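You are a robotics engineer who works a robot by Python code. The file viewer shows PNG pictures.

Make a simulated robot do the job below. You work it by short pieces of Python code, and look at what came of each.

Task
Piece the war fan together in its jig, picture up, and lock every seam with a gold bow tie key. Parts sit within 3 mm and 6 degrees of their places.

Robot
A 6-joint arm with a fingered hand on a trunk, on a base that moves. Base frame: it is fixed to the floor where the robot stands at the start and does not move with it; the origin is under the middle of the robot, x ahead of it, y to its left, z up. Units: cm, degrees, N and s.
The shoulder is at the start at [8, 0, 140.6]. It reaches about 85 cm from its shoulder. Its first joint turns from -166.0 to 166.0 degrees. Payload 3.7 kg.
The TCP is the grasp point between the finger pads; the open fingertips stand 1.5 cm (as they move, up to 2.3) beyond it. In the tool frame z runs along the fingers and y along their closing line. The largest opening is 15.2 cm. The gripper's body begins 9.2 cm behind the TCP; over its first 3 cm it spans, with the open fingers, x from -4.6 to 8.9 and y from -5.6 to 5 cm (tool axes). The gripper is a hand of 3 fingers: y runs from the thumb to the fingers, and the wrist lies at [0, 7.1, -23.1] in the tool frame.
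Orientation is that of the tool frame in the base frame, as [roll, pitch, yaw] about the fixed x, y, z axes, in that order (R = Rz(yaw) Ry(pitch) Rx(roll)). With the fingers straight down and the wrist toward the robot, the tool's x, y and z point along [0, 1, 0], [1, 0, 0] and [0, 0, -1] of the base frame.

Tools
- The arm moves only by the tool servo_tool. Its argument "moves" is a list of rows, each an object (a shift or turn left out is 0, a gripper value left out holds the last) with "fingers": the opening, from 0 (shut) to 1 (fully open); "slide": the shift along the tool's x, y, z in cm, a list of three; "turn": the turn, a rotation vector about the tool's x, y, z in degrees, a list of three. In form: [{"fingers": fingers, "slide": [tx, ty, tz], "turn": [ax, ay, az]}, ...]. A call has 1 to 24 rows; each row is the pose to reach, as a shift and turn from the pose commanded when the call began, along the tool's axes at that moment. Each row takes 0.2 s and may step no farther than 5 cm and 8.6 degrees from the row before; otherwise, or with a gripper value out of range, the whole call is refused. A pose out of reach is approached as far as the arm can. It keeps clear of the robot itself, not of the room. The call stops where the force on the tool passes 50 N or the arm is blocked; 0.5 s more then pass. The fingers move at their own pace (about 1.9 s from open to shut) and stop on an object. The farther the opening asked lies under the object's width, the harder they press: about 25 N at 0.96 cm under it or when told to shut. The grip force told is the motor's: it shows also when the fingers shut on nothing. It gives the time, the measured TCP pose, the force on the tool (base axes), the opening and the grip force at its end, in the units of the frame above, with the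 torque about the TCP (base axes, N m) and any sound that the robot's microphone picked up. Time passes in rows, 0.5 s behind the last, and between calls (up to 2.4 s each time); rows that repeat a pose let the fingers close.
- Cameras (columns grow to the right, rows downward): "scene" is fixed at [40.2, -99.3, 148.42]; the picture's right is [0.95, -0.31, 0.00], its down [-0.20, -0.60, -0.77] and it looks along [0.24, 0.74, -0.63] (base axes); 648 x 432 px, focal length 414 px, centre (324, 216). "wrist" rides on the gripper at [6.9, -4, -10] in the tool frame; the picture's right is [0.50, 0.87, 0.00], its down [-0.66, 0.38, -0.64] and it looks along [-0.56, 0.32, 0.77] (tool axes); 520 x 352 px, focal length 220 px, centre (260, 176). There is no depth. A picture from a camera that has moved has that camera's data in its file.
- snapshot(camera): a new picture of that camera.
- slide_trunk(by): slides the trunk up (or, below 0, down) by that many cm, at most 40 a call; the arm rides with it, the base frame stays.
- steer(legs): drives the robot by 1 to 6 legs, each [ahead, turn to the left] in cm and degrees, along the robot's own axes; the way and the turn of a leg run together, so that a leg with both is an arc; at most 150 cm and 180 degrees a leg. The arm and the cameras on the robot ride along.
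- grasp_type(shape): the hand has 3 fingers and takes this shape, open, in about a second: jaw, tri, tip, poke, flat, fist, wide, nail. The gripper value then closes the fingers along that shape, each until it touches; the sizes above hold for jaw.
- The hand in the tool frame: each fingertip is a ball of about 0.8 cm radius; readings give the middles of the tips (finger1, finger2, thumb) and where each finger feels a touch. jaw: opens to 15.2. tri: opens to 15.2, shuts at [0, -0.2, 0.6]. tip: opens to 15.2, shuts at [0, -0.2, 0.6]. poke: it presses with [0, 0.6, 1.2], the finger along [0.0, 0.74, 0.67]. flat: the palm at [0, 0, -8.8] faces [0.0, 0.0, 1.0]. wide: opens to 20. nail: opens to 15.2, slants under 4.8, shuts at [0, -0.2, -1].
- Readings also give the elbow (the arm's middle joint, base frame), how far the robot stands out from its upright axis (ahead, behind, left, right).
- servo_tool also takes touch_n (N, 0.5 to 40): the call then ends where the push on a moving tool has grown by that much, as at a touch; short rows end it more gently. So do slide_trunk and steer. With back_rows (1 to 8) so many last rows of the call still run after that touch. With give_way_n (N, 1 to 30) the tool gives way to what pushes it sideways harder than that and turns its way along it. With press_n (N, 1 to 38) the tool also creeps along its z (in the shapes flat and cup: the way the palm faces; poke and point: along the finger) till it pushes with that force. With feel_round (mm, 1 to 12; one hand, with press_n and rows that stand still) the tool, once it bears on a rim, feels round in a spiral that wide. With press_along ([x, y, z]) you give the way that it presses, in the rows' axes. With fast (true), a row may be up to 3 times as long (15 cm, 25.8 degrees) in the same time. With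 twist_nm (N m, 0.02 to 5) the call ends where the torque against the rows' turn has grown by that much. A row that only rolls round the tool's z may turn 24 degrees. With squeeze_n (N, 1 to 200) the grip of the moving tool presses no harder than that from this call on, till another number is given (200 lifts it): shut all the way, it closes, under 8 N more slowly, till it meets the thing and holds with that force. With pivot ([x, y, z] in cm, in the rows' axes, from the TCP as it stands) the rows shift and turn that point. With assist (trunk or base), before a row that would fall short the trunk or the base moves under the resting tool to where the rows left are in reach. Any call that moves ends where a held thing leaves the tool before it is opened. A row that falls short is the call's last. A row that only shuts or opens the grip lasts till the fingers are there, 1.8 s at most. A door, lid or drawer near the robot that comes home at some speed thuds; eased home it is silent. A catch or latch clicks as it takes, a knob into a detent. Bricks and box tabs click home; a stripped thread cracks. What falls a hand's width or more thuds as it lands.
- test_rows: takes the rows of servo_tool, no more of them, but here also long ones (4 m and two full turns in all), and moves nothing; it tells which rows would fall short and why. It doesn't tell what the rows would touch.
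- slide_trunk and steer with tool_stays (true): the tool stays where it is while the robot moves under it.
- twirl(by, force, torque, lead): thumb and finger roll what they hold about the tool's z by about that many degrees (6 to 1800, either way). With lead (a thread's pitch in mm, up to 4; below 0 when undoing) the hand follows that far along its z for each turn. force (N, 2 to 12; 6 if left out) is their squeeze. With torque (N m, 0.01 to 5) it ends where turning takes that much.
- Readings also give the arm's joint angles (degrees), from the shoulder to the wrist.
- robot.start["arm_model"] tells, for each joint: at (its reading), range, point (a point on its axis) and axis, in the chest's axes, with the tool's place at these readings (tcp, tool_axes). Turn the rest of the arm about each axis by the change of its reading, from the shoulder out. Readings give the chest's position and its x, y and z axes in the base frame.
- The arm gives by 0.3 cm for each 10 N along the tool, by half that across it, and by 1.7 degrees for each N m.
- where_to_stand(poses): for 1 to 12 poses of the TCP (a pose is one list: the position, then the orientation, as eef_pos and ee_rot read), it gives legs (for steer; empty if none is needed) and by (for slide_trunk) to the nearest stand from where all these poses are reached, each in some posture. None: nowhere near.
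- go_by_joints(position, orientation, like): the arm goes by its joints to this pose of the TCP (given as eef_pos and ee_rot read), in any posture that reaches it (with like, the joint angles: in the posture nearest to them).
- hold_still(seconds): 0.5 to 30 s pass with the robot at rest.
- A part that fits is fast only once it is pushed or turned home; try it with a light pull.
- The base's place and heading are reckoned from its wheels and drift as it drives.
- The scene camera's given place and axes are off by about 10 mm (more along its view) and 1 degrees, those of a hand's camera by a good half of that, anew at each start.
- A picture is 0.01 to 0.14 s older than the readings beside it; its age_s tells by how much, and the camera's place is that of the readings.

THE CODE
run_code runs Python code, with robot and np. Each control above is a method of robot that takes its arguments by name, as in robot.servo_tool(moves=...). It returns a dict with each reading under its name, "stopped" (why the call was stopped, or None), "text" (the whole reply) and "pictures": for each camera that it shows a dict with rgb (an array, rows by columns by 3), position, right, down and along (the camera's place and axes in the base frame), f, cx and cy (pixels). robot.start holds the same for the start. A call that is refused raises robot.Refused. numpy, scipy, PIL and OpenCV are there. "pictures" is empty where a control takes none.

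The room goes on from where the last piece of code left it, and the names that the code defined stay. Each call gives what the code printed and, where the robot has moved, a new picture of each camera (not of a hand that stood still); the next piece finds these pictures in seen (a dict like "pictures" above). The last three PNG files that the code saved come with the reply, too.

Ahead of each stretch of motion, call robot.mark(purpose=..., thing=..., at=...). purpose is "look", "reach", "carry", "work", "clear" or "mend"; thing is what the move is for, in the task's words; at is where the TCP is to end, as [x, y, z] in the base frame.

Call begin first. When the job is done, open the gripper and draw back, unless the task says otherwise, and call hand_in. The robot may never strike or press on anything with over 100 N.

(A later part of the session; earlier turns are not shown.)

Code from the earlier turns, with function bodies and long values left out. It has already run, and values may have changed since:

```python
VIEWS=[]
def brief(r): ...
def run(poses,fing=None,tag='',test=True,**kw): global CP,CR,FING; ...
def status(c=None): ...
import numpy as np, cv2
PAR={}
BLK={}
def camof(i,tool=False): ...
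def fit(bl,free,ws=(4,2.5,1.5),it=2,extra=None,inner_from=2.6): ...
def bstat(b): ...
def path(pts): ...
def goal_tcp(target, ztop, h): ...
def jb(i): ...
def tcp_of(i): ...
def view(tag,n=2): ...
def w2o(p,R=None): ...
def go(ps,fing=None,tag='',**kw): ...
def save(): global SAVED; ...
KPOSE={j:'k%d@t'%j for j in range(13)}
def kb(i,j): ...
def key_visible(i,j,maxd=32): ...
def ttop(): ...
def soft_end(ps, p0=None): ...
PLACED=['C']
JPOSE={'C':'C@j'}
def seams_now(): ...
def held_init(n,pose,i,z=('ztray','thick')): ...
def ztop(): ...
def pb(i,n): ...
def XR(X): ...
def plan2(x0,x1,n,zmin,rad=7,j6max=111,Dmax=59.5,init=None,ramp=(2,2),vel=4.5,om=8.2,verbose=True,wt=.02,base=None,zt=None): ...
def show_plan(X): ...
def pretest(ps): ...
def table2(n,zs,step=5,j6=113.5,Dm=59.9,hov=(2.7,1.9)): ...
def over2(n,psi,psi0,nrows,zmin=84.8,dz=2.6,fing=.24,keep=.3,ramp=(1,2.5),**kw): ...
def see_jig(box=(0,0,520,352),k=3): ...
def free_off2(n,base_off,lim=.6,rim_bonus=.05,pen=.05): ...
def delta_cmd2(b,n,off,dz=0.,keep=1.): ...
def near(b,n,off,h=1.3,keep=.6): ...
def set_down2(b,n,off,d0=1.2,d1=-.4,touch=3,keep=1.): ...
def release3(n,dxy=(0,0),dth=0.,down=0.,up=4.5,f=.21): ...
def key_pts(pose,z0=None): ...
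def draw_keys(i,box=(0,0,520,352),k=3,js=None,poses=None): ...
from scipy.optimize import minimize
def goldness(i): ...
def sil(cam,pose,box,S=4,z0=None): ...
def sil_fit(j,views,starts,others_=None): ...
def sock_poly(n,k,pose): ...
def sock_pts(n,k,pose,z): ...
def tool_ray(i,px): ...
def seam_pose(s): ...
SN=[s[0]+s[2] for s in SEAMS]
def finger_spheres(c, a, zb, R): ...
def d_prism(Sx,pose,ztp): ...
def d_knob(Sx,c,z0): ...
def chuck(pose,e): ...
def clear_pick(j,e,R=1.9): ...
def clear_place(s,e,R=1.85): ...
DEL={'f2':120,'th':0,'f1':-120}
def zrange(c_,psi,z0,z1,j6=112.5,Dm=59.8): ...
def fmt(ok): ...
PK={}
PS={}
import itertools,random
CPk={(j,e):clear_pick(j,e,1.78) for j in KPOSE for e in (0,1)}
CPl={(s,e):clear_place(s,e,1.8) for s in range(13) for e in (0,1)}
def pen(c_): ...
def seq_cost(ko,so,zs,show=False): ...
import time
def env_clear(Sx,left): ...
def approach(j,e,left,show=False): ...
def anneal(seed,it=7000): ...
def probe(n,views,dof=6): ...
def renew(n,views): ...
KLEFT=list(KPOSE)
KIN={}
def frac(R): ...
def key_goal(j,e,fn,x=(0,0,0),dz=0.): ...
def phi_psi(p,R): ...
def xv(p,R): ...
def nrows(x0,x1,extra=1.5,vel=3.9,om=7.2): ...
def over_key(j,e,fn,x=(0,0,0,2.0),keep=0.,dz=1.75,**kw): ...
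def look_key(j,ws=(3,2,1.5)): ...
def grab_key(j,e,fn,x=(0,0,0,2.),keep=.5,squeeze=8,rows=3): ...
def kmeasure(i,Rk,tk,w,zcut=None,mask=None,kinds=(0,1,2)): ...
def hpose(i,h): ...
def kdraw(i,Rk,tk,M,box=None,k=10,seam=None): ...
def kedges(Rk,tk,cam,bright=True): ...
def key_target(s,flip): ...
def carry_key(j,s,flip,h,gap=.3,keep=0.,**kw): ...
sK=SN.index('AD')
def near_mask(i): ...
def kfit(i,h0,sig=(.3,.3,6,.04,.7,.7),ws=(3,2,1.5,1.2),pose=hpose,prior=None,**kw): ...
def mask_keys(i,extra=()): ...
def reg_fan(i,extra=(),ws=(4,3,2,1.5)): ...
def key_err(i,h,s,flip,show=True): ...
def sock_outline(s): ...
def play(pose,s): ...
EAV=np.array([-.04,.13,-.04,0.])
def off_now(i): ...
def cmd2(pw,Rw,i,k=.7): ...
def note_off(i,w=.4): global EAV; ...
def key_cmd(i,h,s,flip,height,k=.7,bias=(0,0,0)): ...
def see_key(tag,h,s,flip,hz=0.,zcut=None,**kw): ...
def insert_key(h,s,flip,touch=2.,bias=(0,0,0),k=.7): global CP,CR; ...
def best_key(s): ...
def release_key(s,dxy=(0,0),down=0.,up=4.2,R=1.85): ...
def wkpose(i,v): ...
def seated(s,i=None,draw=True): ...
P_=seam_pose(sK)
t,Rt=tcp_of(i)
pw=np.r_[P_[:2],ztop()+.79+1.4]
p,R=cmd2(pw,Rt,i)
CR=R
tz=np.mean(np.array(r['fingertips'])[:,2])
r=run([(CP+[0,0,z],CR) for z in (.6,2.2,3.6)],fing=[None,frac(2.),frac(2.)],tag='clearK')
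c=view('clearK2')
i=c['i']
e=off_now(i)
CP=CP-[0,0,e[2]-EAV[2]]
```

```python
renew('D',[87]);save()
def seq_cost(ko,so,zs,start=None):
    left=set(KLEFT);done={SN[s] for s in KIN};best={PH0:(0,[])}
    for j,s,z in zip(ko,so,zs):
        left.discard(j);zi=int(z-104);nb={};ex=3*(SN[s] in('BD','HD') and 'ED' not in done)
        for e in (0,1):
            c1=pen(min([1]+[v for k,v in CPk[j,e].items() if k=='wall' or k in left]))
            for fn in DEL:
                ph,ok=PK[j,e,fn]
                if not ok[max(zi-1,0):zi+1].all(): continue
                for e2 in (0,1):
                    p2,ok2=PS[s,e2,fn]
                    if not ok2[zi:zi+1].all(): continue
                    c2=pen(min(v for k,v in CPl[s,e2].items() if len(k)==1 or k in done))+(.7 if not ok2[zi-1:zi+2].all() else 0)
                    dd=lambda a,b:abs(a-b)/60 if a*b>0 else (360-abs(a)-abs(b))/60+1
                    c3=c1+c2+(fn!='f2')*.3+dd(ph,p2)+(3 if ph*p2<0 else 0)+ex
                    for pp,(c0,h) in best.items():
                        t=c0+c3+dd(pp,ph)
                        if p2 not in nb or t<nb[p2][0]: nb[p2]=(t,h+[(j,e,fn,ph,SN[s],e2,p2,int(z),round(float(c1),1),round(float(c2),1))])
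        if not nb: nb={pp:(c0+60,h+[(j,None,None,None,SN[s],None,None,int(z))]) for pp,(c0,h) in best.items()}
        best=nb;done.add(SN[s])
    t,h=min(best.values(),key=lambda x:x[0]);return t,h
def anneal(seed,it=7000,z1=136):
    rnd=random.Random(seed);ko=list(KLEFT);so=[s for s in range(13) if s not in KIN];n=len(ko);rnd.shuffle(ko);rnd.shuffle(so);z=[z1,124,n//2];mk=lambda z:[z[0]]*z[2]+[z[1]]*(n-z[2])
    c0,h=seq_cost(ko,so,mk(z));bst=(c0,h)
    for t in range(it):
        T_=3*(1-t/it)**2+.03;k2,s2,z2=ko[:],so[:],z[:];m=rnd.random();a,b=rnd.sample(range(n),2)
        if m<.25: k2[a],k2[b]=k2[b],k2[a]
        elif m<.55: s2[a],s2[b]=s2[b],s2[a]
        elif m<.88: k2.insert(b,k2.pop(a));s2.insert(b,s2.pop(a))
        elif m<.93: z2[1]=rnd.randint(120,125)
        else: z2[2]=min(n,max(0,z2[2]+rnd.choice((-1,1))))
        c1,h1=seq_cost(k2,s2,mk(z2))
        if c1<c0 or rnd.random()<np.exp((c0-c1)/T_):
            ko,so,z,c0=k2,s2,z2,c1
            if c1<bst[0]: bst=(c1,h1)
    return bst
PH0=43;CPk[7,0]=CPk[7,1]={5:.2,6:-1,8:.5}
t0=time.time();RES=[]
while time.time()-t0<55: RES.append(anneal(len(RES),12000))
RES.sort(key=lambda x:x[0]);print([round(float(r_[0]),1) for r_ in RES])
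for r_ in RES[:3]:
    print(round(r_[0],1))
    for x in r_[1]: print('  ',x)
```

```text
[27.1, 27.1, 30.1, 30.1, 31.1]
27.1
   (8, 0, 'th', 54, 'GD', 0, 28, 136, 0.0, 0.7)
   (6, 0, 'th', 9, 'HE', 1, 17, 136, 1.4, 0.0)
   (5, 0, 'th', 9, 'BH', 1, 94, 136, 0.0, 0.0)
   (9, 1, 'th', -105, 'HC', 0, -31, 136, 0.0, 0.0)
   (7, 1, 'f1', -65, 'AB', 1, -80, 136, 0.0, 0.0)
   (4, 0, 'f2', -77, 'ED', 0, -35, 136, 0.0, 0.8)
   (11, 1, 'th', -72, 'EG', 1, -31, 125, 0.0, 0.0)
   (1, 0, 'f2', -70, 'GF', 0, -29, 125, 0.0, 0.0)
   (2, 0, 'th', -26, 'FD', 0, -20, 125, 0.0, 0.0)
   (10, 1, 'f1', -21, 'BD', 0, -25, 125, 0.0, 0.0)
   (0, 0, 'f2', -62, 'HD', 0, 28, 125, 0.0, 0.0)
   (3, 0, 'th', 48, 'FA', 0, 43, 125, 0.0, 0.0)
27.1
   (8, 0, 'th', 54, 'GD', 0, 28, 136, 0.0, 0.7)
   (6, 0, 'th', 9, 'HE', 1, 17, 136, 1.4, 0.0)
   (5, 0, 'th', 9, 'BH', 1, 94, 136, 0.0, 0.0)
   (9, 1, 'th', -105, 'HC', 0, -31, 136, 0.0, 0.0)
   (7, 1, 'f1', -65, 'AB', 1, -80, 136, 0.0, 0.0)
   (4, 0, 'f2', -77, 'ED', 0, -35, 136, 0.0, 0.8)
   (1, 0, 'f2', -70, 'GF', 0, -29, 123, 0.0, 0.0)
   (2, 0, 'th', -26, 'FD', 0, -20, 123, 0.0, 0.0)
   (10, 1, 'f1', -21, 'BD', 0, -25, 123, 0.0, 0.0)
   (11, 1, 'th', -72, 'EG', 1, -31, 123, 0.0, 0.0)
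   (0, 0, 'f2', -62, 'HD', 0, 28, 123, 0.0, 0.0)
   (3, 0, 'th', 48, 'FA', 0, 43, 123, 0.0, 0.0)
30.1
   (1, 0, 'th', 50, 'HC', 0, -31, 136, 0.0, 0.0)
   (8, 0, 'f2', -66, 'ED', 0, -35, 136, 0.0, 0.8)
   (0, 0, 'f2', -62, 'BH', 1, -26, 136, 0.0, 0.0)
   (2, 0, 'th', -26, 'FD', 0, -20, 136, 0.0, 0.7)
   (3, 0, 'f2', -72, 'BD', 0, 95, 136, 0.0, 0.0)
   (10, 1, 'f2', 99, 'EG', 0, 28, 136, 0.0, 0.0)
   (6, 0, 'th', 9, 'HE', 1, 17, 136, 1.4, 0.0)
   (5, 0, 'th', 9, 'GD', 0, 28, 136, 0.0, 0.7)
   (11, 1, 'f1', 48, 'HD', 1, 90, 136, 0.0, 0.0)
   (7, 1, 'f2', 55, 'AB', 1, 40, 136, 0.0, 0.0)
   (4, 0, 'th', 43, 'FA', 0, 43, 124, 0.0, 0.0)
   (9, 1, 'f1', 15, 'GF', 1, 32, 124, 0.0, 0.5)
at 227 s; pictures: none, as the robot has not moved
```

```python
def look_key(j,ws=(3,2,1.5)):
    i=len(VIEWS)-1;tcp_of(i);js=[k for k in KLEFT if k!=j and key_visible(i,k,30)];bs=[kb(i,k) for k in js]
    for b in bs: b['off']=True
    oth=[]
    for n in PLACED:
        q=np.r_[PAR[JPOSE[n]][:2],ztop()]-camof(i)['position']
        if q@camof(i)['along']>8: oth.append(n)
    if oth: mask_keys(i);bs+=[pb(i,n) for n in oth]+[jb(i)]
    if bs: fit(bs,['v%d'%i],ws=ws)
    P_=PAR[KPOSE[j]].copy();v0=np.r_[P_,PAR['ztray'][0]+PAR['key'][3],0,0];x,sc_,nv=sil_fit(j,[i],[P_],others_=KLEFT)
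    v,M,rms,sd=kfit(i,v0,sig=(.12,.12,3,.02,.05,.05),ws=(2.5,2,1.5),pose=wkpose)
    print('view',PAR['v%d'%i].round(2),[bstat(b) for b in bs if len(b['I'])>8],'\n key',j,'sil',(x-P_).round(2),'edges',(v[:3]-P_).round(2),len(M),round(rms,2))
    kdraw(i,*wkpose(i,v),M,k=8).save('b.png');return v[:3]
def grab_key(j,e,fn,x=(0,0,0,2.),k=.4,squeeze=8,rows=3):
    i=len(VIEWS)-1;g,Rg=key_goal(j,e,fn,x);p,R=cmd2(g,Rg,i,k)
    r=run(path([(p+[0,0,1.2],R,2),(p,R,3)]),tag='downK%d'%j,touch_n=2.5)
    if r['stopped']:
        c=view('downK');status(c);print(r.get('touch'));return None
    r=run([(CP,CR)]*rows,fing=0,tag='closeK%d'%j,squeeze_n=squeeze);c=view('closeK%d'%j);c['tips']=np.array(r['fingertips']);status(c);print(r.get('touch'))
    i2=c['i'];tcp_of(i2);bs=[kb(i2,k) for k in KLEFT if k!=j and key_visible(i2,k,30)]
    for b in bs: b['off']=True
    if 'v%d'%i in PAR and any(b['obj']=='J' for b in BLK.values() if b['view']==i): mask_keys(i2);bs+=[pb(i2,n) for n in PLACED if (i,JPOSE[n]) in BLK]+[jb(i2)]
    if bs: fit(bs,['v%d'%i2],ws=(3,2,1.5))
    h0=held_init('K',KPOSE[j],i2,('ztray','key'));h,M,rms,sd=kfit(i2,h0,sig=(.3,.3,6,.04,.3,.3),ws=(3.5,3,2,1.5,1.2));print('view',PAR['v%d'%i2].round(2),'held',h0.round(2),'->',h.round(2),len(M),round(rms,2))
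    kdraw(i2,*hpose(i2,h),M,k=8).save('b.png');t_=r.get('touch')
    if t_ is None or any(a is None for a in t_) or r['grip_force']<5 or r['gripper_width']<.5: print('GRIP?');return None
    KLEFT.remove(j);return h
def over_key(j,e,fn,x=(0,0,0,2.0),dz=1.85,**kw):
    g,Rg=key_goal(j,e,fn,x,dz);p,R=cmd2(g,Rg,len(VIEWS)-1,0.);x0,x1=xv(CP,CR),xv(p,R)
    ps,X=plan2(x0,x1,kw.pop('n',None) or nrows(x0,x1),84.9,ramp=(1.2,2.6),j6max=112.3,Dmax=59.7,rad=4,**kw);ps[-1]=(p,R);ps=soft_end(ps)
    if not pretest(ps): show_plan(X);raise RuntimeError('short')
    robot.mark(purpose='reach',thing='gold bow tie key',at=list(w2o(g-[0,0,dz])))
    r=go(ps,frac(x[3]),tag='overK%d'%j);c=view('overK%d'%j);status(c);return c
EAV=np.array([.03,.12,-.04,.05]);KH=1.22
jK,eK,fK,sK,flK=8,0,'th',SN.index('GD'),0
xK=approach(jK,eK,KLEFT,True);c=over_key(jK,eK,fK,xK);vK=look_key(jK)
```

```text
key 8 end 0 shift [-0.01 -0.01] turn -0.3 R 1.96 {8: 0.39, 'wall': 0.39}
plan2 n8 cost 3.8 step 3.2/1.4 Dmax 54.8 j6 85 j7 -130..-119 el 102 tilt 0 z 82.2-86.1
every row is in reach
t 228.9 pos [72.55, -10.68, 82.32] rot [-180.0, 0.1, -62.3] F [0.2, 0.2, 0.0] T [-0.01, 0.01, 0.0] w 2.48 gf 0.0 stop None
  tips [[1.72, 1.04, 0.57], [-1.76, 0.99, 0.62], [-0.07, -1.97, 0.56]] q [35.4, 6.3, 0.0, 97.9, 35.6, -85.4, 118.8] chest [31.5, 6.28, 135.86]
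  view 88 camTCP [ 72.61 -10.51  82.25] [-179.98    0.15  -62.24] cmd [ 72.71 -10.51  82.16] [-180.     0.   -62.5]
view [-0.03 -0.07  0.01 -0.03  0.1   0.15] ['88/K:n19,0.64', '88/K:n51,0.70', '88/K:n72,0.81', '88/K:n89,0.44', '88/C:n71,0.26', '88/H:n47,0.19', '88/B:n100,0.66', '88/J:n63,0.11'] 
 key 8 sil [-0.03 -0.01  1.97] edges [ 0.03 -0.03  2.73] 126 0.36
at 229 s; pictures: scene, wrist, b.png
```

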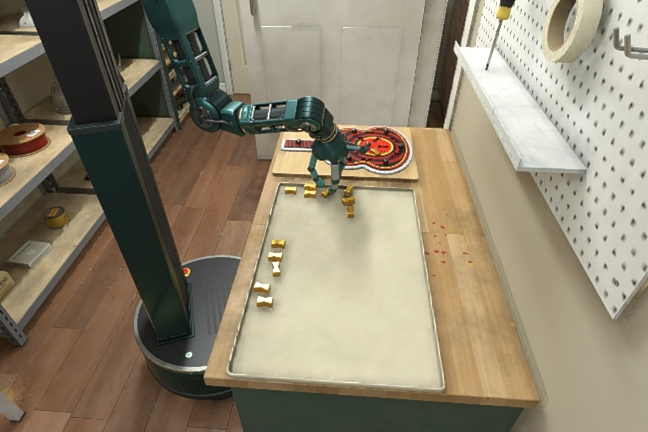

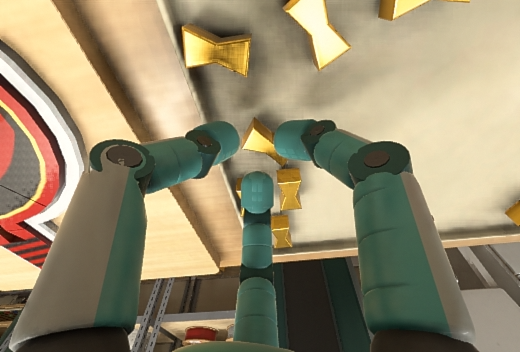

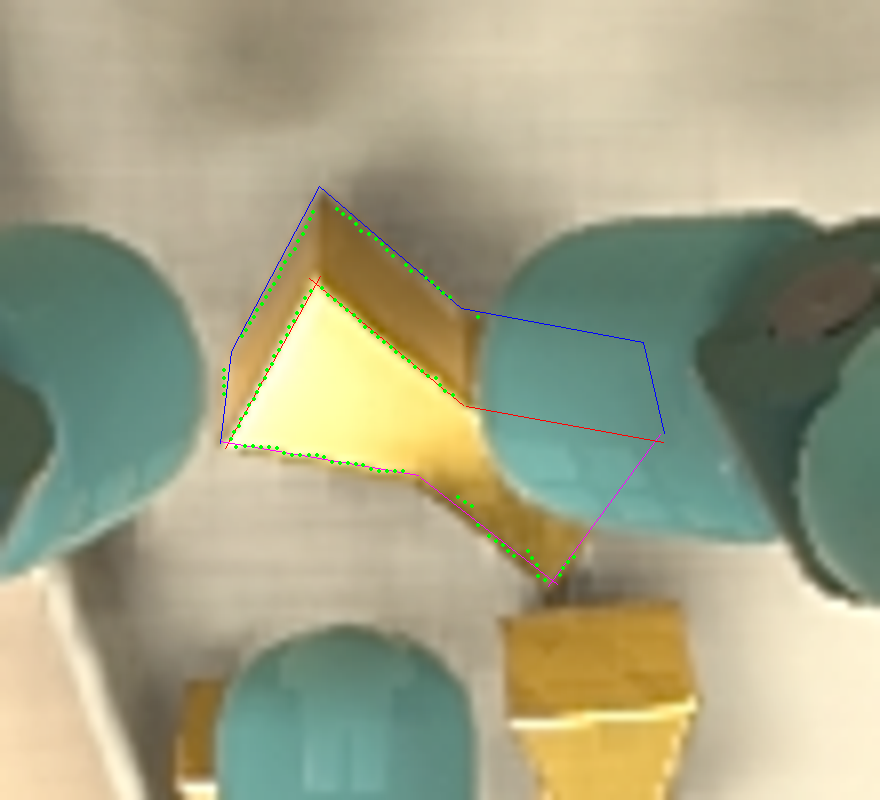

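```python
def carry_key(j,s,flip,h,gap=.3,**kw):
    T=key_target(s,flip);hh=h.copy();hh[4:]=0;g,Rg=goal_tcp(T,ztop()+gap+PAR['key'][3],hh);p,R=cmd2(g,Rg,len(VIEWS)-1,0.)
    x0,x1=xv(CP+[0,0,2.1],CR),xv(p+[0,0,1.5],R)
    ps,X=plan2(x0,x1,kw.pop('n',None) or nrows(x0,x1),85.1,ramp=(2,1.2),j6max=112.3,Dmax=59.7,rad=3,**kw);ps[-1]=(p+[0,0,1.5],R)
    ps=[(CP+[0,0,.7],CR),(CP+[0,0,2.1],CR)]+ps+[(p+[0,0,.6],R),(p,R)]
    if not pretest(ps): show_plan(X);raise RuntimeError('short')
    robot.mark(purpose='carry',thing='gold bow tie key',at=list(w2o(g-[0,0,gap+.4])))
    r=go(ps,tag='carryK%d'%j);brief(r);print(r.get('touch'));c,h2,z=see_key('hoverK%d'%j,h,s,flip,gap);print('  e',off_now(c['i']).round(2));return h2,z
PAR[KPOSE[jK]][:]=vK;hK=grab_key(jK,eK,fK,xK)
if hK is not None: hK,zK=carry_key(jK,sK,flK,hK)
```

```text
t 231.7 pos [72.59, -10.71, 80.51] rot [179.9, 0.1, -60.1] F [0.2, 0.6, 0.1] T [0.01, -0.01, 0.02] w 0.98 gf 8.2 stop None
  tips [[1.15, 0.61, 0.64], [-1.23, 0.65, 0.61], [-0.02, -1.27, 0.6]] q [35.4, 6.7, 0.0, 93.5, 36.3, -83.5, 114.7] chest [31.49, 6.27, 135.86]
  view 89 camTCP [ 72.56 -10.56  80.48] [179.84   0.11 -60.14] cmd [ 72.76 -10.52  80.29] [180.     0.   -59.95]
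[[0.54, 0.43, 0.61], [-0.62, 0.47, 0.6], [-0.02, -0.66, 0.6]]
view [ 0.04 -0.02 -0.07  0.23 -0.21 -0.12] held [   0.08    0.83 -179.23    0.3     0.      0.  ] -> [   0.01    0.93 -179.98    0.3    -0.03    0.01] 73 0.22
plan2 n10 cost 5.3 step 3.5/0.1 Dmax 58.5 j6 87 j7 -142..-117 el 102 tilt 0 z 82.4-86.3
every row is in reach
t 235.0 pos [96.59, 10.46, 83.04] rot [179.9, 0.0, -58.7] F [0.7, -0.3, -0.6] T [0.04, 0.01, 0.0] w 0.99 gf 7.8 stop None
  tips [[1.15, 0.61, 0.64], [-1.23, 0.65, 0.61], [-0.02, -1.27, 0.6]] q [-2.2, 42.6, 0.0, 39.6, 25.3, -49.2, 138.6] chest [31.51, 6.28, 135.86]
[[0.52, 0.48, 0.59], [-0.57, 0.48, 0.62], [0.02, -0.63, 0.58]]
view 90 [-0.05 -0.03  0.11  0.06 -0.08 -0.03] J148/0.19 C98/0.18 H171/0.38 E185/0.29 G221/0.32 F235/0.34 A241/0.26 B143/0.32 D138/0.20
  held [  -0.01    0.94 -179.8     0.37    0.75    0.32] 68 0.3 [0.16 0.01]
  key bottom: along -0.08 across 0.01 turn 0.3 height 0.26 tilt [-0.8 -0. ] play -0.05
  e [ 0.11  0.16 -0.07 -0.06]
at 235 s; pictures: scene, wrist, b.png, a.png
```

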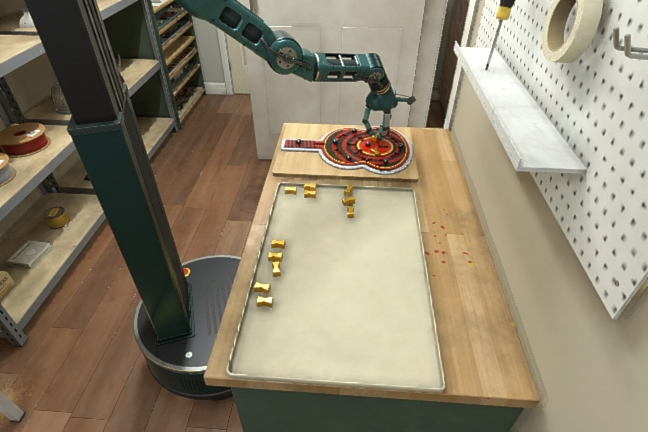

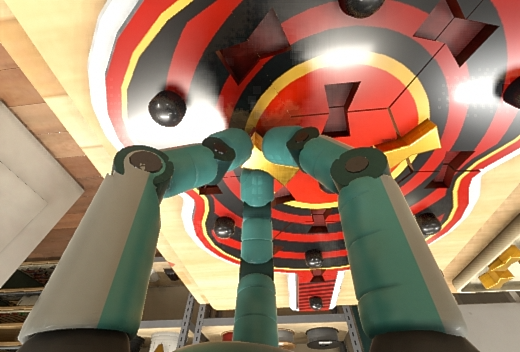

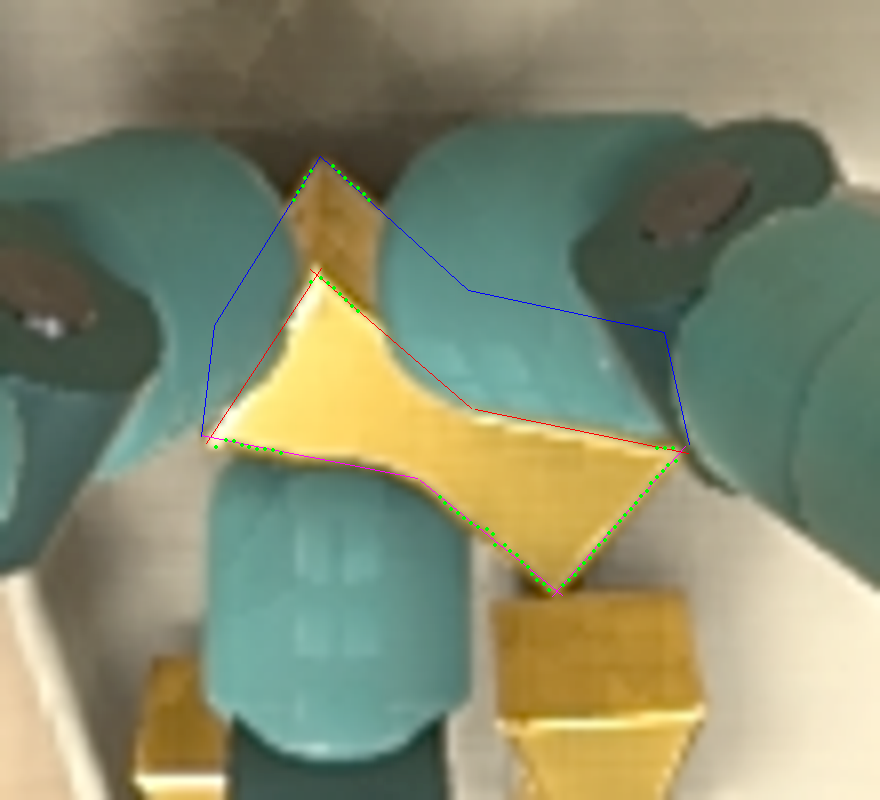

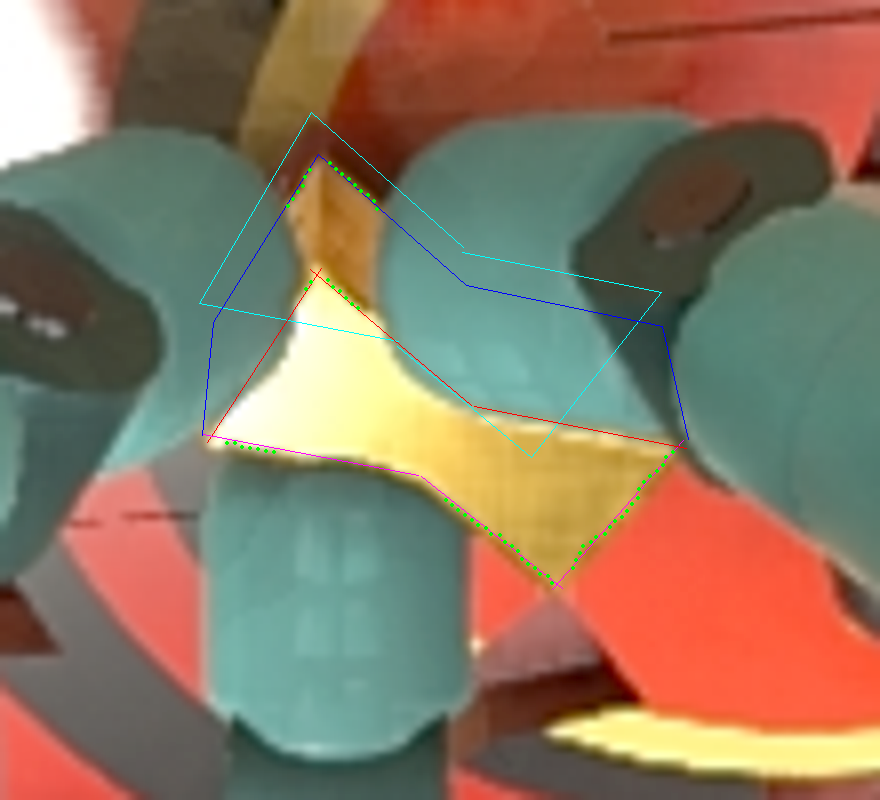

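```python
hK,zK=insert_key(hK,sK,flK)
print(hK,zK)
```

```text
STOPPED stopped in row 7: the force on the tool changed by as much as was asked; the commanded pose now lies on the row's line, as far along as the tool got
view 91 [ 0.07  0.15  0.04 -0.01 -0.07 -0.1 ] J153/0.19 C79/0.34 H164/0.37 E199/0.33 G229/0.49 F242/0.40 A225/0.25 B147/0.31 D139/0.64
  held [  -0.02    0.95 -179.49    0.38    1.16    0.12] 54 0.36 [0.31 0.  ]
  key bottom: along -0.02 across 0.05 turn 0.1 height -0.40 tilt [-1.1 -0.4] play 0.01
t 237.1 pos [96.7, 10.54, 82.36] rot [-180.0, -0.2, -59.1] F [0.5, -0.3, 0.6] T [0.02, 0.02, 0.01] w 0.99 gf 7.8 stop stopped in row 7: the force on the tool changed by as much as was asked; the commanded pose now lies on the row's line, as far along as the tool got
  tips [[1.15, 0.61, 0.64], [-1.23, 0.65, 0.61], [-0.02, -1.27, 0.6]] q [-2.3, 43.4, 0.0, 36.6, 25.8, -46.9, 137.9] chest [31.48, 6.27, 135.86]
[[0.59, 0.53, 0.7], [-0.66, 0.42, 0.71], [-0.03, -0.58, 0.54]]
[  -0.01839619    0.95274922 -179.49482054    0.37594177    1.16027859    0.12273407] -0.4009156784721455
at 237 s; pictures: scene, wrist, a.png
```

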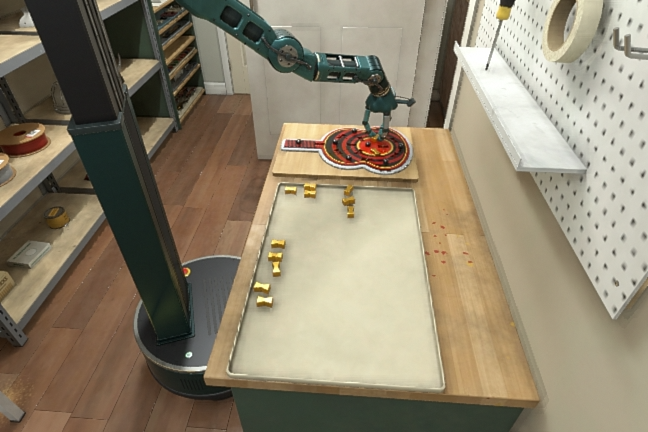

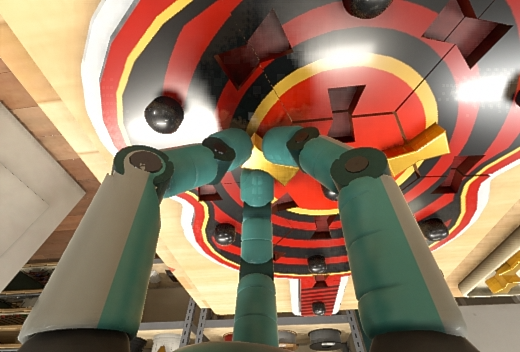

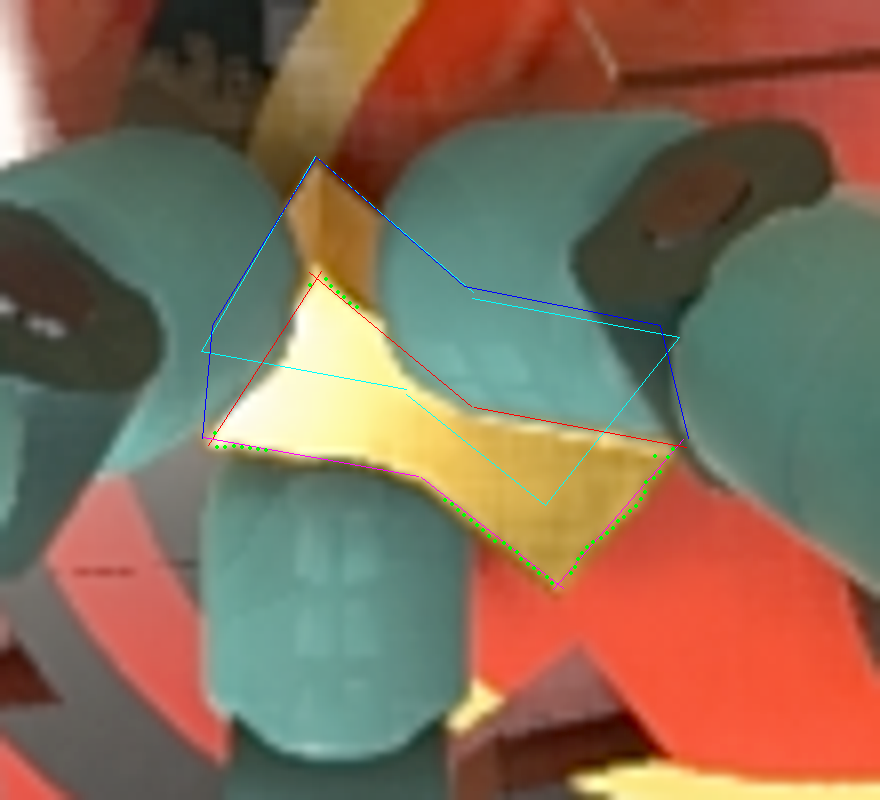

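```python
import inspect
c=release_key(sK);reg_fan(c['i']);seated(sK)
for n in 'GDEF': probe(n,[c['i']],3)
note_off(c['i']);print(EAV,KLEFT,KIN)
```

```text
t 239.5 pos [96.58, 10.38, 86.58] rot [-180.0, -0.2, -59.1] F [0.5, -0.5, -0.1] T [0.03, -0.01, -0.02] w 2.11 gf 0.0 stop None
  tips [[1.62, 1.01, 0.61], [-1.53, 0.93, 0.62], [-0.06, -1.97, 0.54]] q [-2.3, 40.4, 0.0, 51.6, 22.1, -57.9, 144.1] chest [31.49, 6.28, 135.86]
  view 92 camTCP [96.58 10.58 86.6 ] [179.99  -0.17 -59.11] cmd [96.8  10.69 86.49] [180.     0.   -59.02]
view 92 [ 0.05  0.   -0.11  0.06 -0.01 -0.06] J179/0.10 C94/0.14 H209/0.34 E161/0.32 G202/0.38 F183/0.41 A207/0.19 B92/0.37 D139/0.78
  GD key off [0.02 0.02 2.39] top over fan 0.85 +-0.09 tilt [-4.7 -0.1] 69 0.43
G [-0.    0.01 -0.19] +- [0.01 0.01 0.13] ['92/G:n201,0.26']
D [-0.07 -0.01  0.08] +- [0.01 0.01 0.18] ['92/D:n141,0.22']
E [ 0.02  0.01 -0.01] +- [0.02 0.01 0.18] ['92/E:n160,0.26']
F [0.02 0.02 0.15] +- [0.01 0.01 0.09] ['92/F:n181,0.22']
[ 0.08317681  0.11253153 -0.024541    0.08810309] [0, 1, 2, 3, 4, 5, 6, 7, 9, 10, 11] {9: 84, 11: 92}
at 239 s; pictures: scene, wrist, a.png
```

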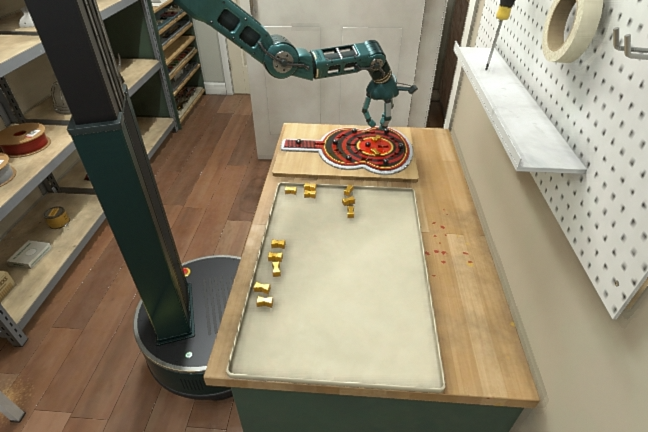

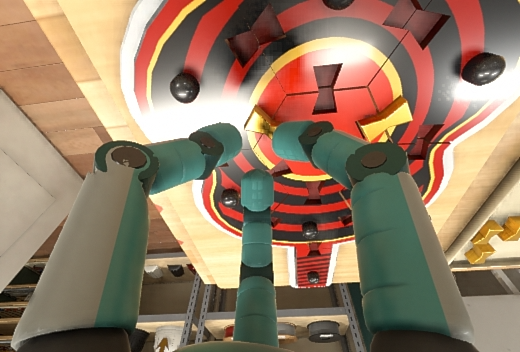

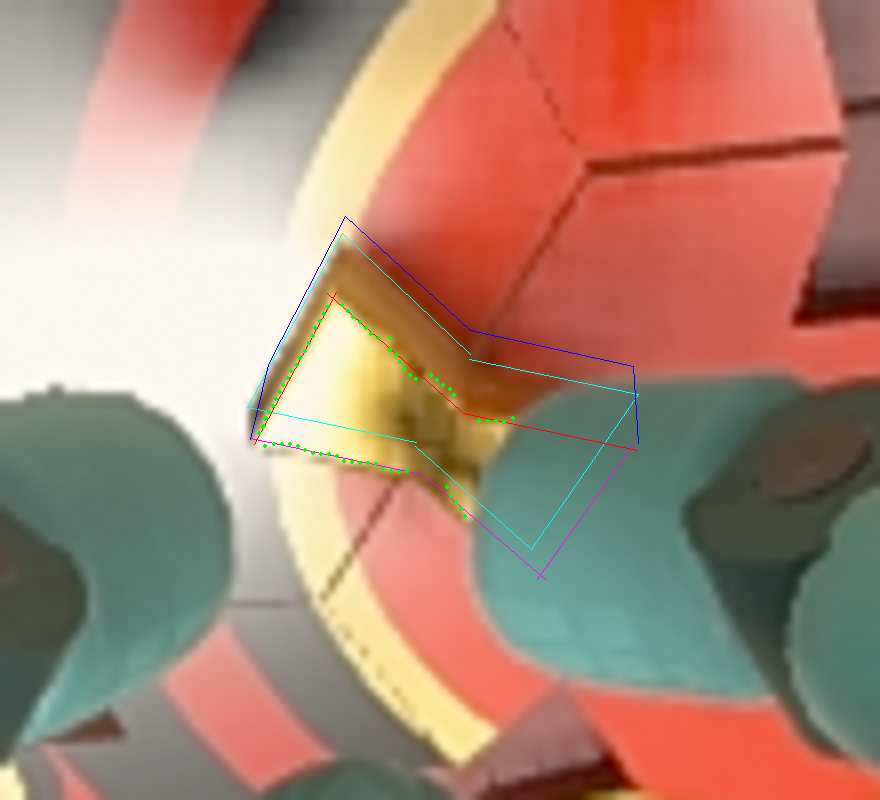

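```python
renew('D',[92]);seams_now()
jK,eK,fK,sK=6,0,'th',SN.index('HE');flK=1
xK=approach(jK,eK,KLEFT,True);print(xK)
print(PK[jK,eK,fK][0],fmt(PK[jK,eK,fK][1]),PS[sK,1,fK][0],fmt(PS[sK,1,fK][1]))
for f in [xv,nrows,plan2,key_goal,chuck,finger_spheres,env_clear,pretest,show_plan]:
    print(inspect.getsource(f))
```

```text
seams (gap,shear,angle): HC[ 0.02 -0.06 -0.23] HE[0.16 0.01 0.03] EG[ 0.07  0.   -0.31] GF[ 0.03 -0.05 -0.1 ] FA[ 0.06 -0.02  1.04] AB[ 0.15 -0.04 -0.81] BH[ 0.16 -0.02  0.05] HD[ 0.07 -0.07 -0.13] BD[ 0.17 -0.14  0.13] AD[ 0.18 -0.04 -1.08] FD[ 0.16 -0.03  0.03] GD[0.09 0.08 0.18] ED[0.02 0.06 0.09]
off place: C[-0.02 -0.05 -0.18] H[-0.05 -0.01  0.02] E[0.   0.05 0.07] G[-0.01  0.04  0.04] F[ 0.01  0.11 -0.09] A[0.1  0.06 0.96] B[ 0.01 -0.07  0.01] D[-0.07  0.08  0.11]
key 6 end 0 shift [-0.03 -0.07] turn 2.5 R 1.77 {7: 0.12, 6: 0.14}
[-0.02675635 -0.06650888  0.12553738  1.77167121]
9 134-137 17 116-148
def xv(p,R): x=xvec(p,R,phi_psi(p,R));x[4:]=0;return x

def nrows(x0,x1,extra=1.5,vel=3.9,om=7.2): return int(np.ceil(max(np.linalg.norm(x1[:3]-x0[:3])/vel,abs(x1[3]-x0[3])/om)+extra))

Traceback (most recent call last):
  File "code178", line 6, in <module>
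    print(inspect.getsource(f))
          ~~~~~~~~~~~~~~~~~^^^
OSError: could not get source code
at 239 s; pictures: none, as the robot has not moved
```

```python
def clr(j,e,x,left=None):
    left=KLEFT if left is None else left
    P_=PAR[KPOSE[j]];c0,a=chuck(P_,e);ea=np.array([np.cos(np.radians(a)),np.sin(np.radians(a))]);eb=np.array([-ea[1],ea[0]]);nb=[k for k in left if k!=j and np.linalg.norm(PAR[KPOSE[k]][:2]-P_[:2])<9]
    return env_clear(finger_spheres(c0+ea*x[0]+eb*x[1],a+x[2]*20,PAR['ztray'][0]+KH,x[3]),nb+[j])
def approach_t(j,e,turn,left=None):
    def f(y):
        x=np.array([y[0],y[1],turn/20,y[2]]);v=np.minimum(np.array(list(clr(j,e,x,left).values())),.45);return np.log(np.exp(-v*40).sum())/40+.35*np.linalg.norm(x[:2])+.02*x[3]
    y0=np.array([0,0,1.8]);s=minimize(f,y0,method='Nelder-Mead',options=dict(xatol=.005,fatol=.001,initial_simplex=y0+np.r_[[[0,0,0]],np.eye(3)*.1]))
    x=np.array([s.x[0],s.x[1],turn/20,s.x[2]]);print(x.round(2),{k:round(float(v),2) for k,v in clr(j,e,x,left).items() if v<.6});return x
xK=approach_t(6,0,3.5)
c=over_key(jK,eK,fK,xK);vK=look_key(jK)
```

```text
[ 0.   -0.    0.18  1.69] {7: 0.12, 6: 0.13}
plan2 n11 cost 7.5 step 3.6/5.2 Dmax 57.6 j6 72 j7 -169..-144 el 102 tilt 0 z 82.2-86.5
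every row is in reach
t 242.1 pos [67.83, -10.25, 82.2] rot [-179.8, 0.3, -111.4] F [0.3, -0.1, -0.5] T [-0.02, -0.01, 0.02] w 1.8 gf 0.1 stop None
  tips [[1.56, 0.93, 0.59], [-1.52, 0.9, 0.61], [-0.02, -1.85, 0.59]] q [31.1, -6.5, 0.0, 112.2, 7.9, -66.2, 168.6] chest [31.47, 6.28, 135.86]
  view 93 camTCP [ 67.94 -10.18  82.26] [-179.82    0.44 -111.42] cmd [ 67.97 -10.37  82.18] [-180.      0.   -111.43]
view [-0.03 -0.01 -0.08 -0.02 -0.13 -0.03] ['93/K:n37,0.37', '93/K:n126,0.25', '93/C:n152,0.10', '93/H:n73,0.27', '93/E:n16,0.36', '93/B:n110,0.47', '93/D:n55,0.35', '93/J:n79,0.12'] 
 key 6 sil [-0.06 -0.09  4.62] edges [-0.04 -0.03 -0.56] 110 0.32
at 242 s; pictures: scene, wrist, b.png
```

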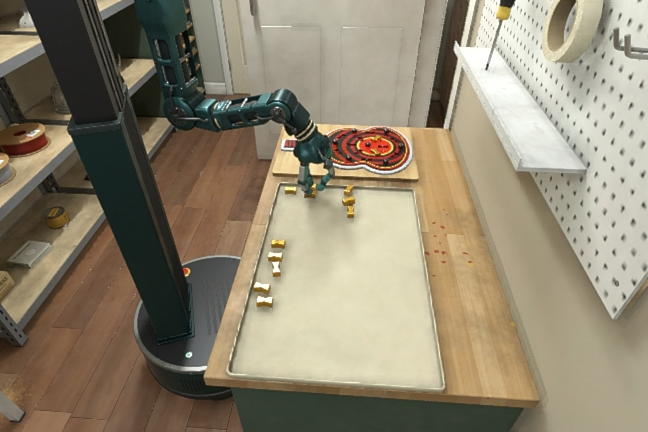

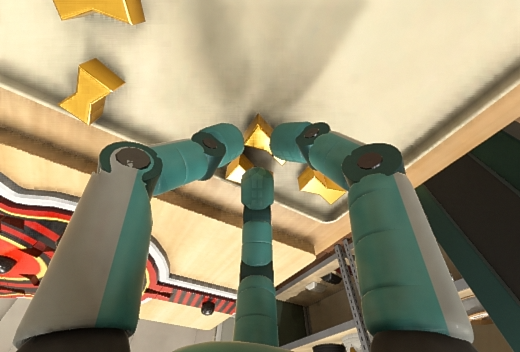

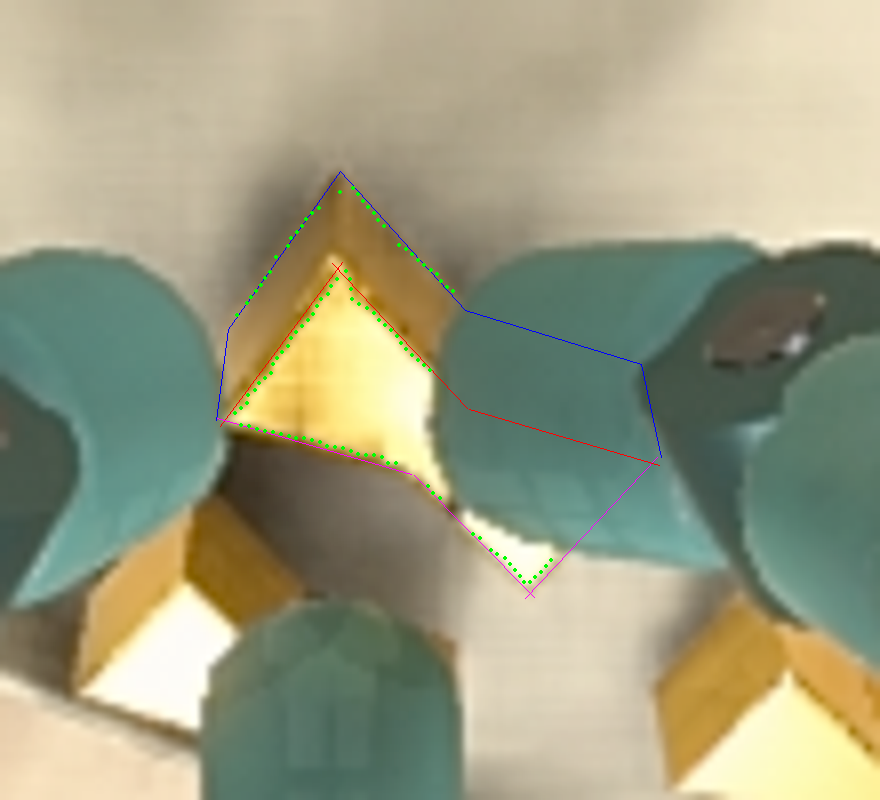

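```python
PAR[KPOSE[jK]][:]=vK
for dx,dy in [(0,0),(0,-.05),(0,-.1),(0,.05),(0,.1),(-.05,0),(.05,0)]:
    x=np.array([dx,dy,.175,1.78]);print(dx,dy,{k:round(float(v),2) for k,v in clr(jK,eK,x).items() if v<.6})
print(off_now(len(VIEWS)-1),EAV)
```

```text
0 0 {7: 0.12, 6: 0.19}
0 -0.05 {7: 0.16, 6: 0.14}
0 -0.1 {7: 0.21, 6: 0.09}
0 0.05 {7: 0.08, 6: 0.24}
0 0.1 {7: 0.04, 6: 0.19}
-0.05 0 {7: 0.14, 6: 0.18}
0.05 0 {7: 0.11, 6: 0.2}
[ 0.05776778 -0.17856907 -0.00100172  0.01498256] [ 0.08317681  0.11253153 -0.024541    0.08810309]
at 242 s; pictures: none, as the robot has not moved
```

```python
xK=np.array([0,-.04,.175,1.78]);hK=grab_key(jK,eK,fK,xK,k=.6);print(hK)
```

```text
t 244.7 pos [67.77, -10.74, 80.29] rot [-179.8, -0.3, -111.8] F [0.5, -1.0, 0.1] T [-0.02, 0.0, 0.01] w 1.05 gf 8.7 stop None
  tips [[1.13, 0.67, 0.62], [-1.22, 0.7, 0.63], [-0.03, -1.27, 0.6]] q [31.6, -6.7, 0.0, 108.3, 7.7, -62.1, 167.7] chest [31.49, 6.27, 135.86]
  view 94 camTCP [ 67.84 -10.8   80.32] [-179.77   -0.27 -111.87] cmd [ 67.9  -10.62  80.34] [-180.      0.   -112.04]
[[0.58, 0.48, 0.6], [-0.58, 0.57, 0.61], [-0.03, -0.65, 0.53]]
view [-0.03  0.02 -0.01  0.04 -0.09  0.07] held [ -0.32   0.96 176.22   0.21   0.     0.  ] -> [ -0.09   1.03 177.68   0.35   1.89   0.01] 87 0.33
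[ -0.09099251   1.03385088 177.67900281   0.3495427    1.88536497   0.01238536]
at 245 s; pictures: scene, wrist, b.png
```

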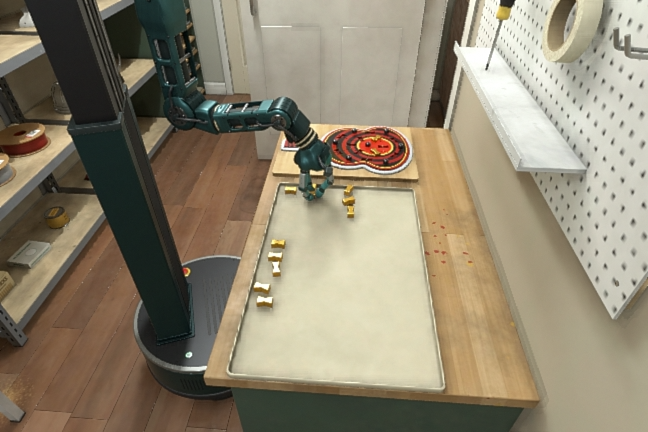

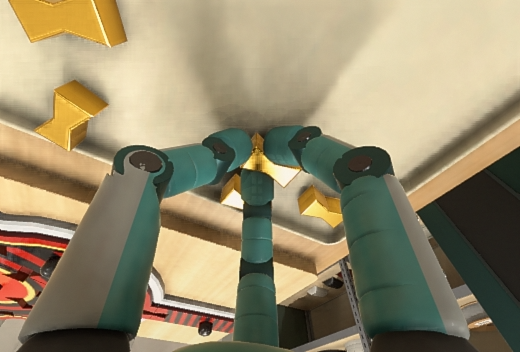

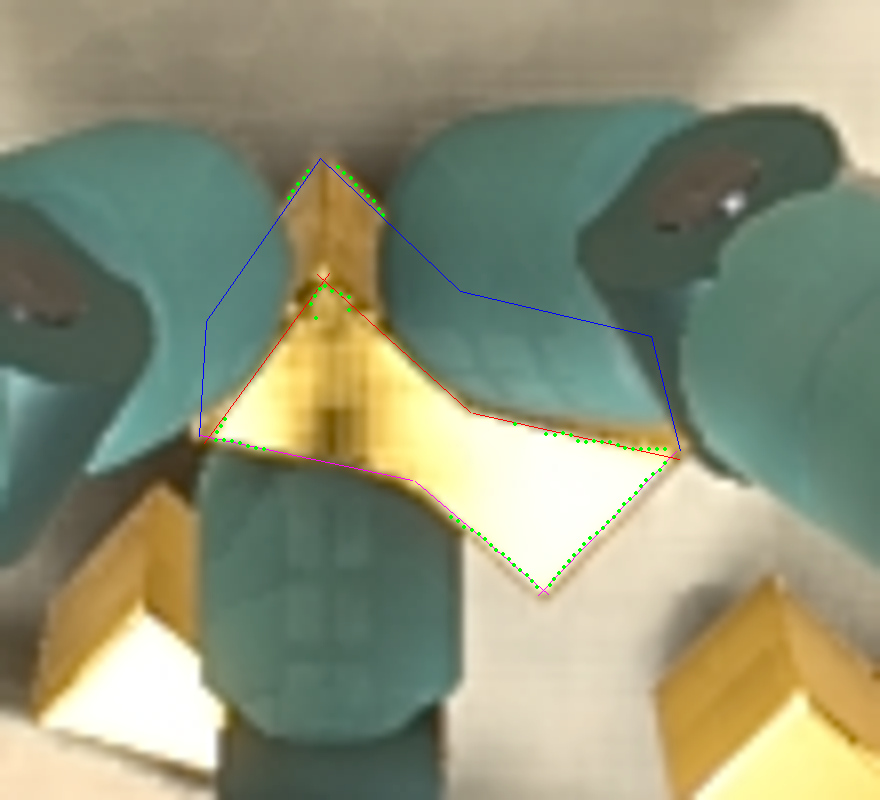

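```python
hK,zK=carry_key(jK,sK,flK,hK)
```

```text
plan2 n10 cost 8.2 step 3.6/5.9 Dmax 50.5 j6 75 j7 -169..-154 el 102 tilt 0 z 82.4-86.3
every row is in reach
t 248.0 pos [86.75, 16.14, 83.03] rot [-179.8, -0.1, -57.6] F [0.1, 0.4, 0.7] T [0.04, 0.01, 0.02] w 1.05 gf 7.9 stop None
  tips [[1.13, 0.67, 0.62], [-1.22, 0.7, 0.63], [-0.03, -1.27, 0.6]] q [-10.0, 20.7, 0.0, 79.0, 16.8, -63.0, 153.5] chest [31.49, 6.29, 135.86]
[[0.65, 0.54, 0.57], [-0.6, 0.54, 0.55], [0.01, -0.57, 0.63]]
view 95 [ 0.04 -0.09  0.06 -0.    0.   -0.07] J173/0.14 C139/0.14 H190/0.33 E229/0.33 B258/0.24 D198/0.34
  held [ -0.06   1.   178.41   0.3   -0.4    0.12] 86 0.32 [0.46 0.42]
  key bottom: along -0.02 across -0.08 turn 0.6 height 0.38 tilt [0.2 0.3] play -0.02
  e [ 0.1   0.18 -0.06  0.2 ]
at 248 s; pictures: scene, wrist, a.png
```

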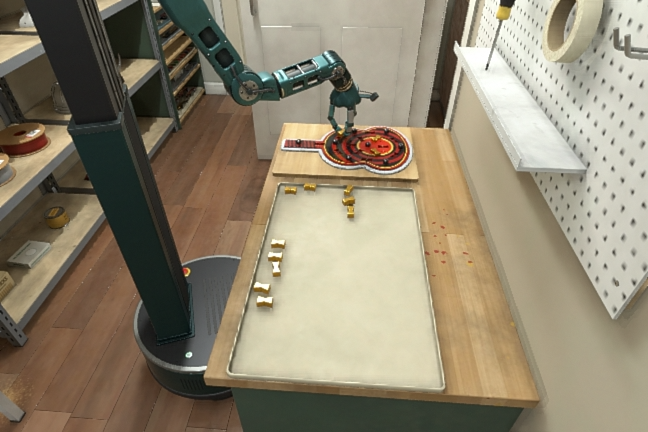

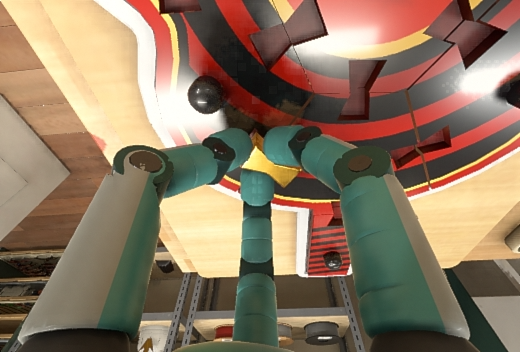

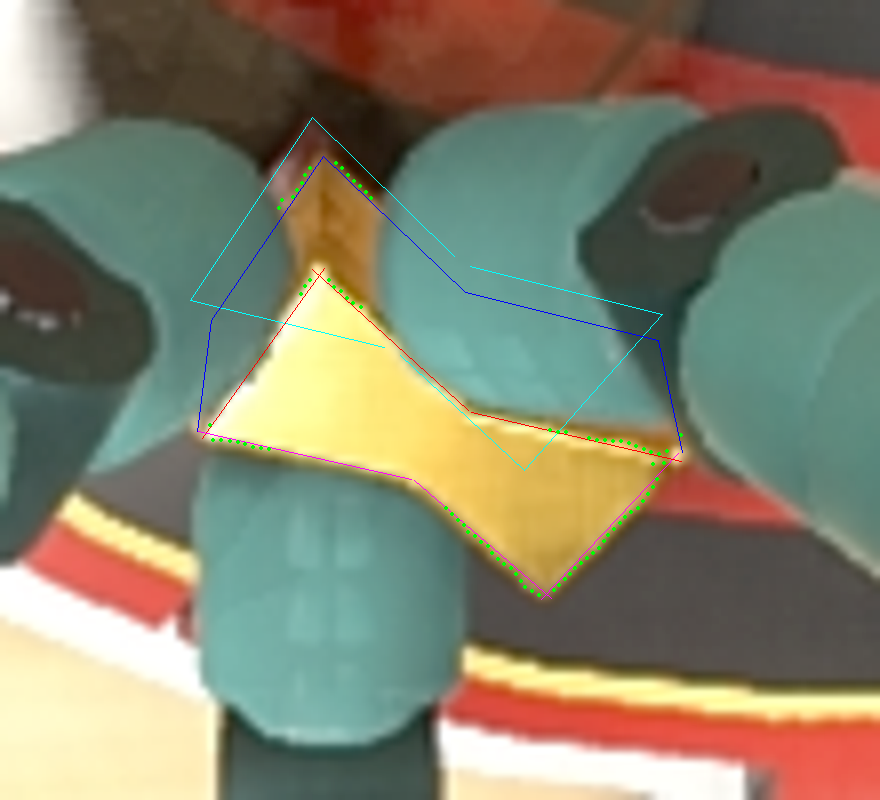

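```python
hK,zK=insert_key(hK,sK,flK)
```

```text
STOPPED stopped in row 7: the force on the tool changed by as much as was asked; the commanded pose now lies on the row's line, as far along as the tool got
view 96 [-0.06 -0.07 -0.05  0.02 -0.02 -0.11] J181/0.17 C117/0.14 H203/0.43 E238/0.32 B233/0.20 D203/0.43
  held [ -0.06   0.99 178.57   0.28  -2.06   0.15] 76 0.2 [0.36 0.06]
  key bottom: along 0.02 across 0.03 turn 0.3 height -0.24 tilt [1.6 1.2] play 0.04
t 249.8 pos [86.77, 16.38, 82.37] rot [-179.9, 0.0, -58.0] F [0.4, 0.4, 0.7] T [0.0, -0.01, -0.03] w 1.03 gf 8.0 stop stopped in row 7: the force on the tool changed by as much as was asked; the commanded pose now lies on the row's line, as far along as the tool got
  tips [[1.13, 0.67, 0.62], [-1.14, 0.68, 0.62], [-0.03, -1.27, 0.6]] q [-10.2, 20.7, 0.0, 77.7, 16.5, -61.6, 153.9] chest [31.51, 6.29, 135.85]
[[0.62, 0.53, 0.56], [-0.58, 0.51, 0.56], [-0.03, -0.54, 0.61]]
at 250 s; pictures: scene, wrist, a.png
```

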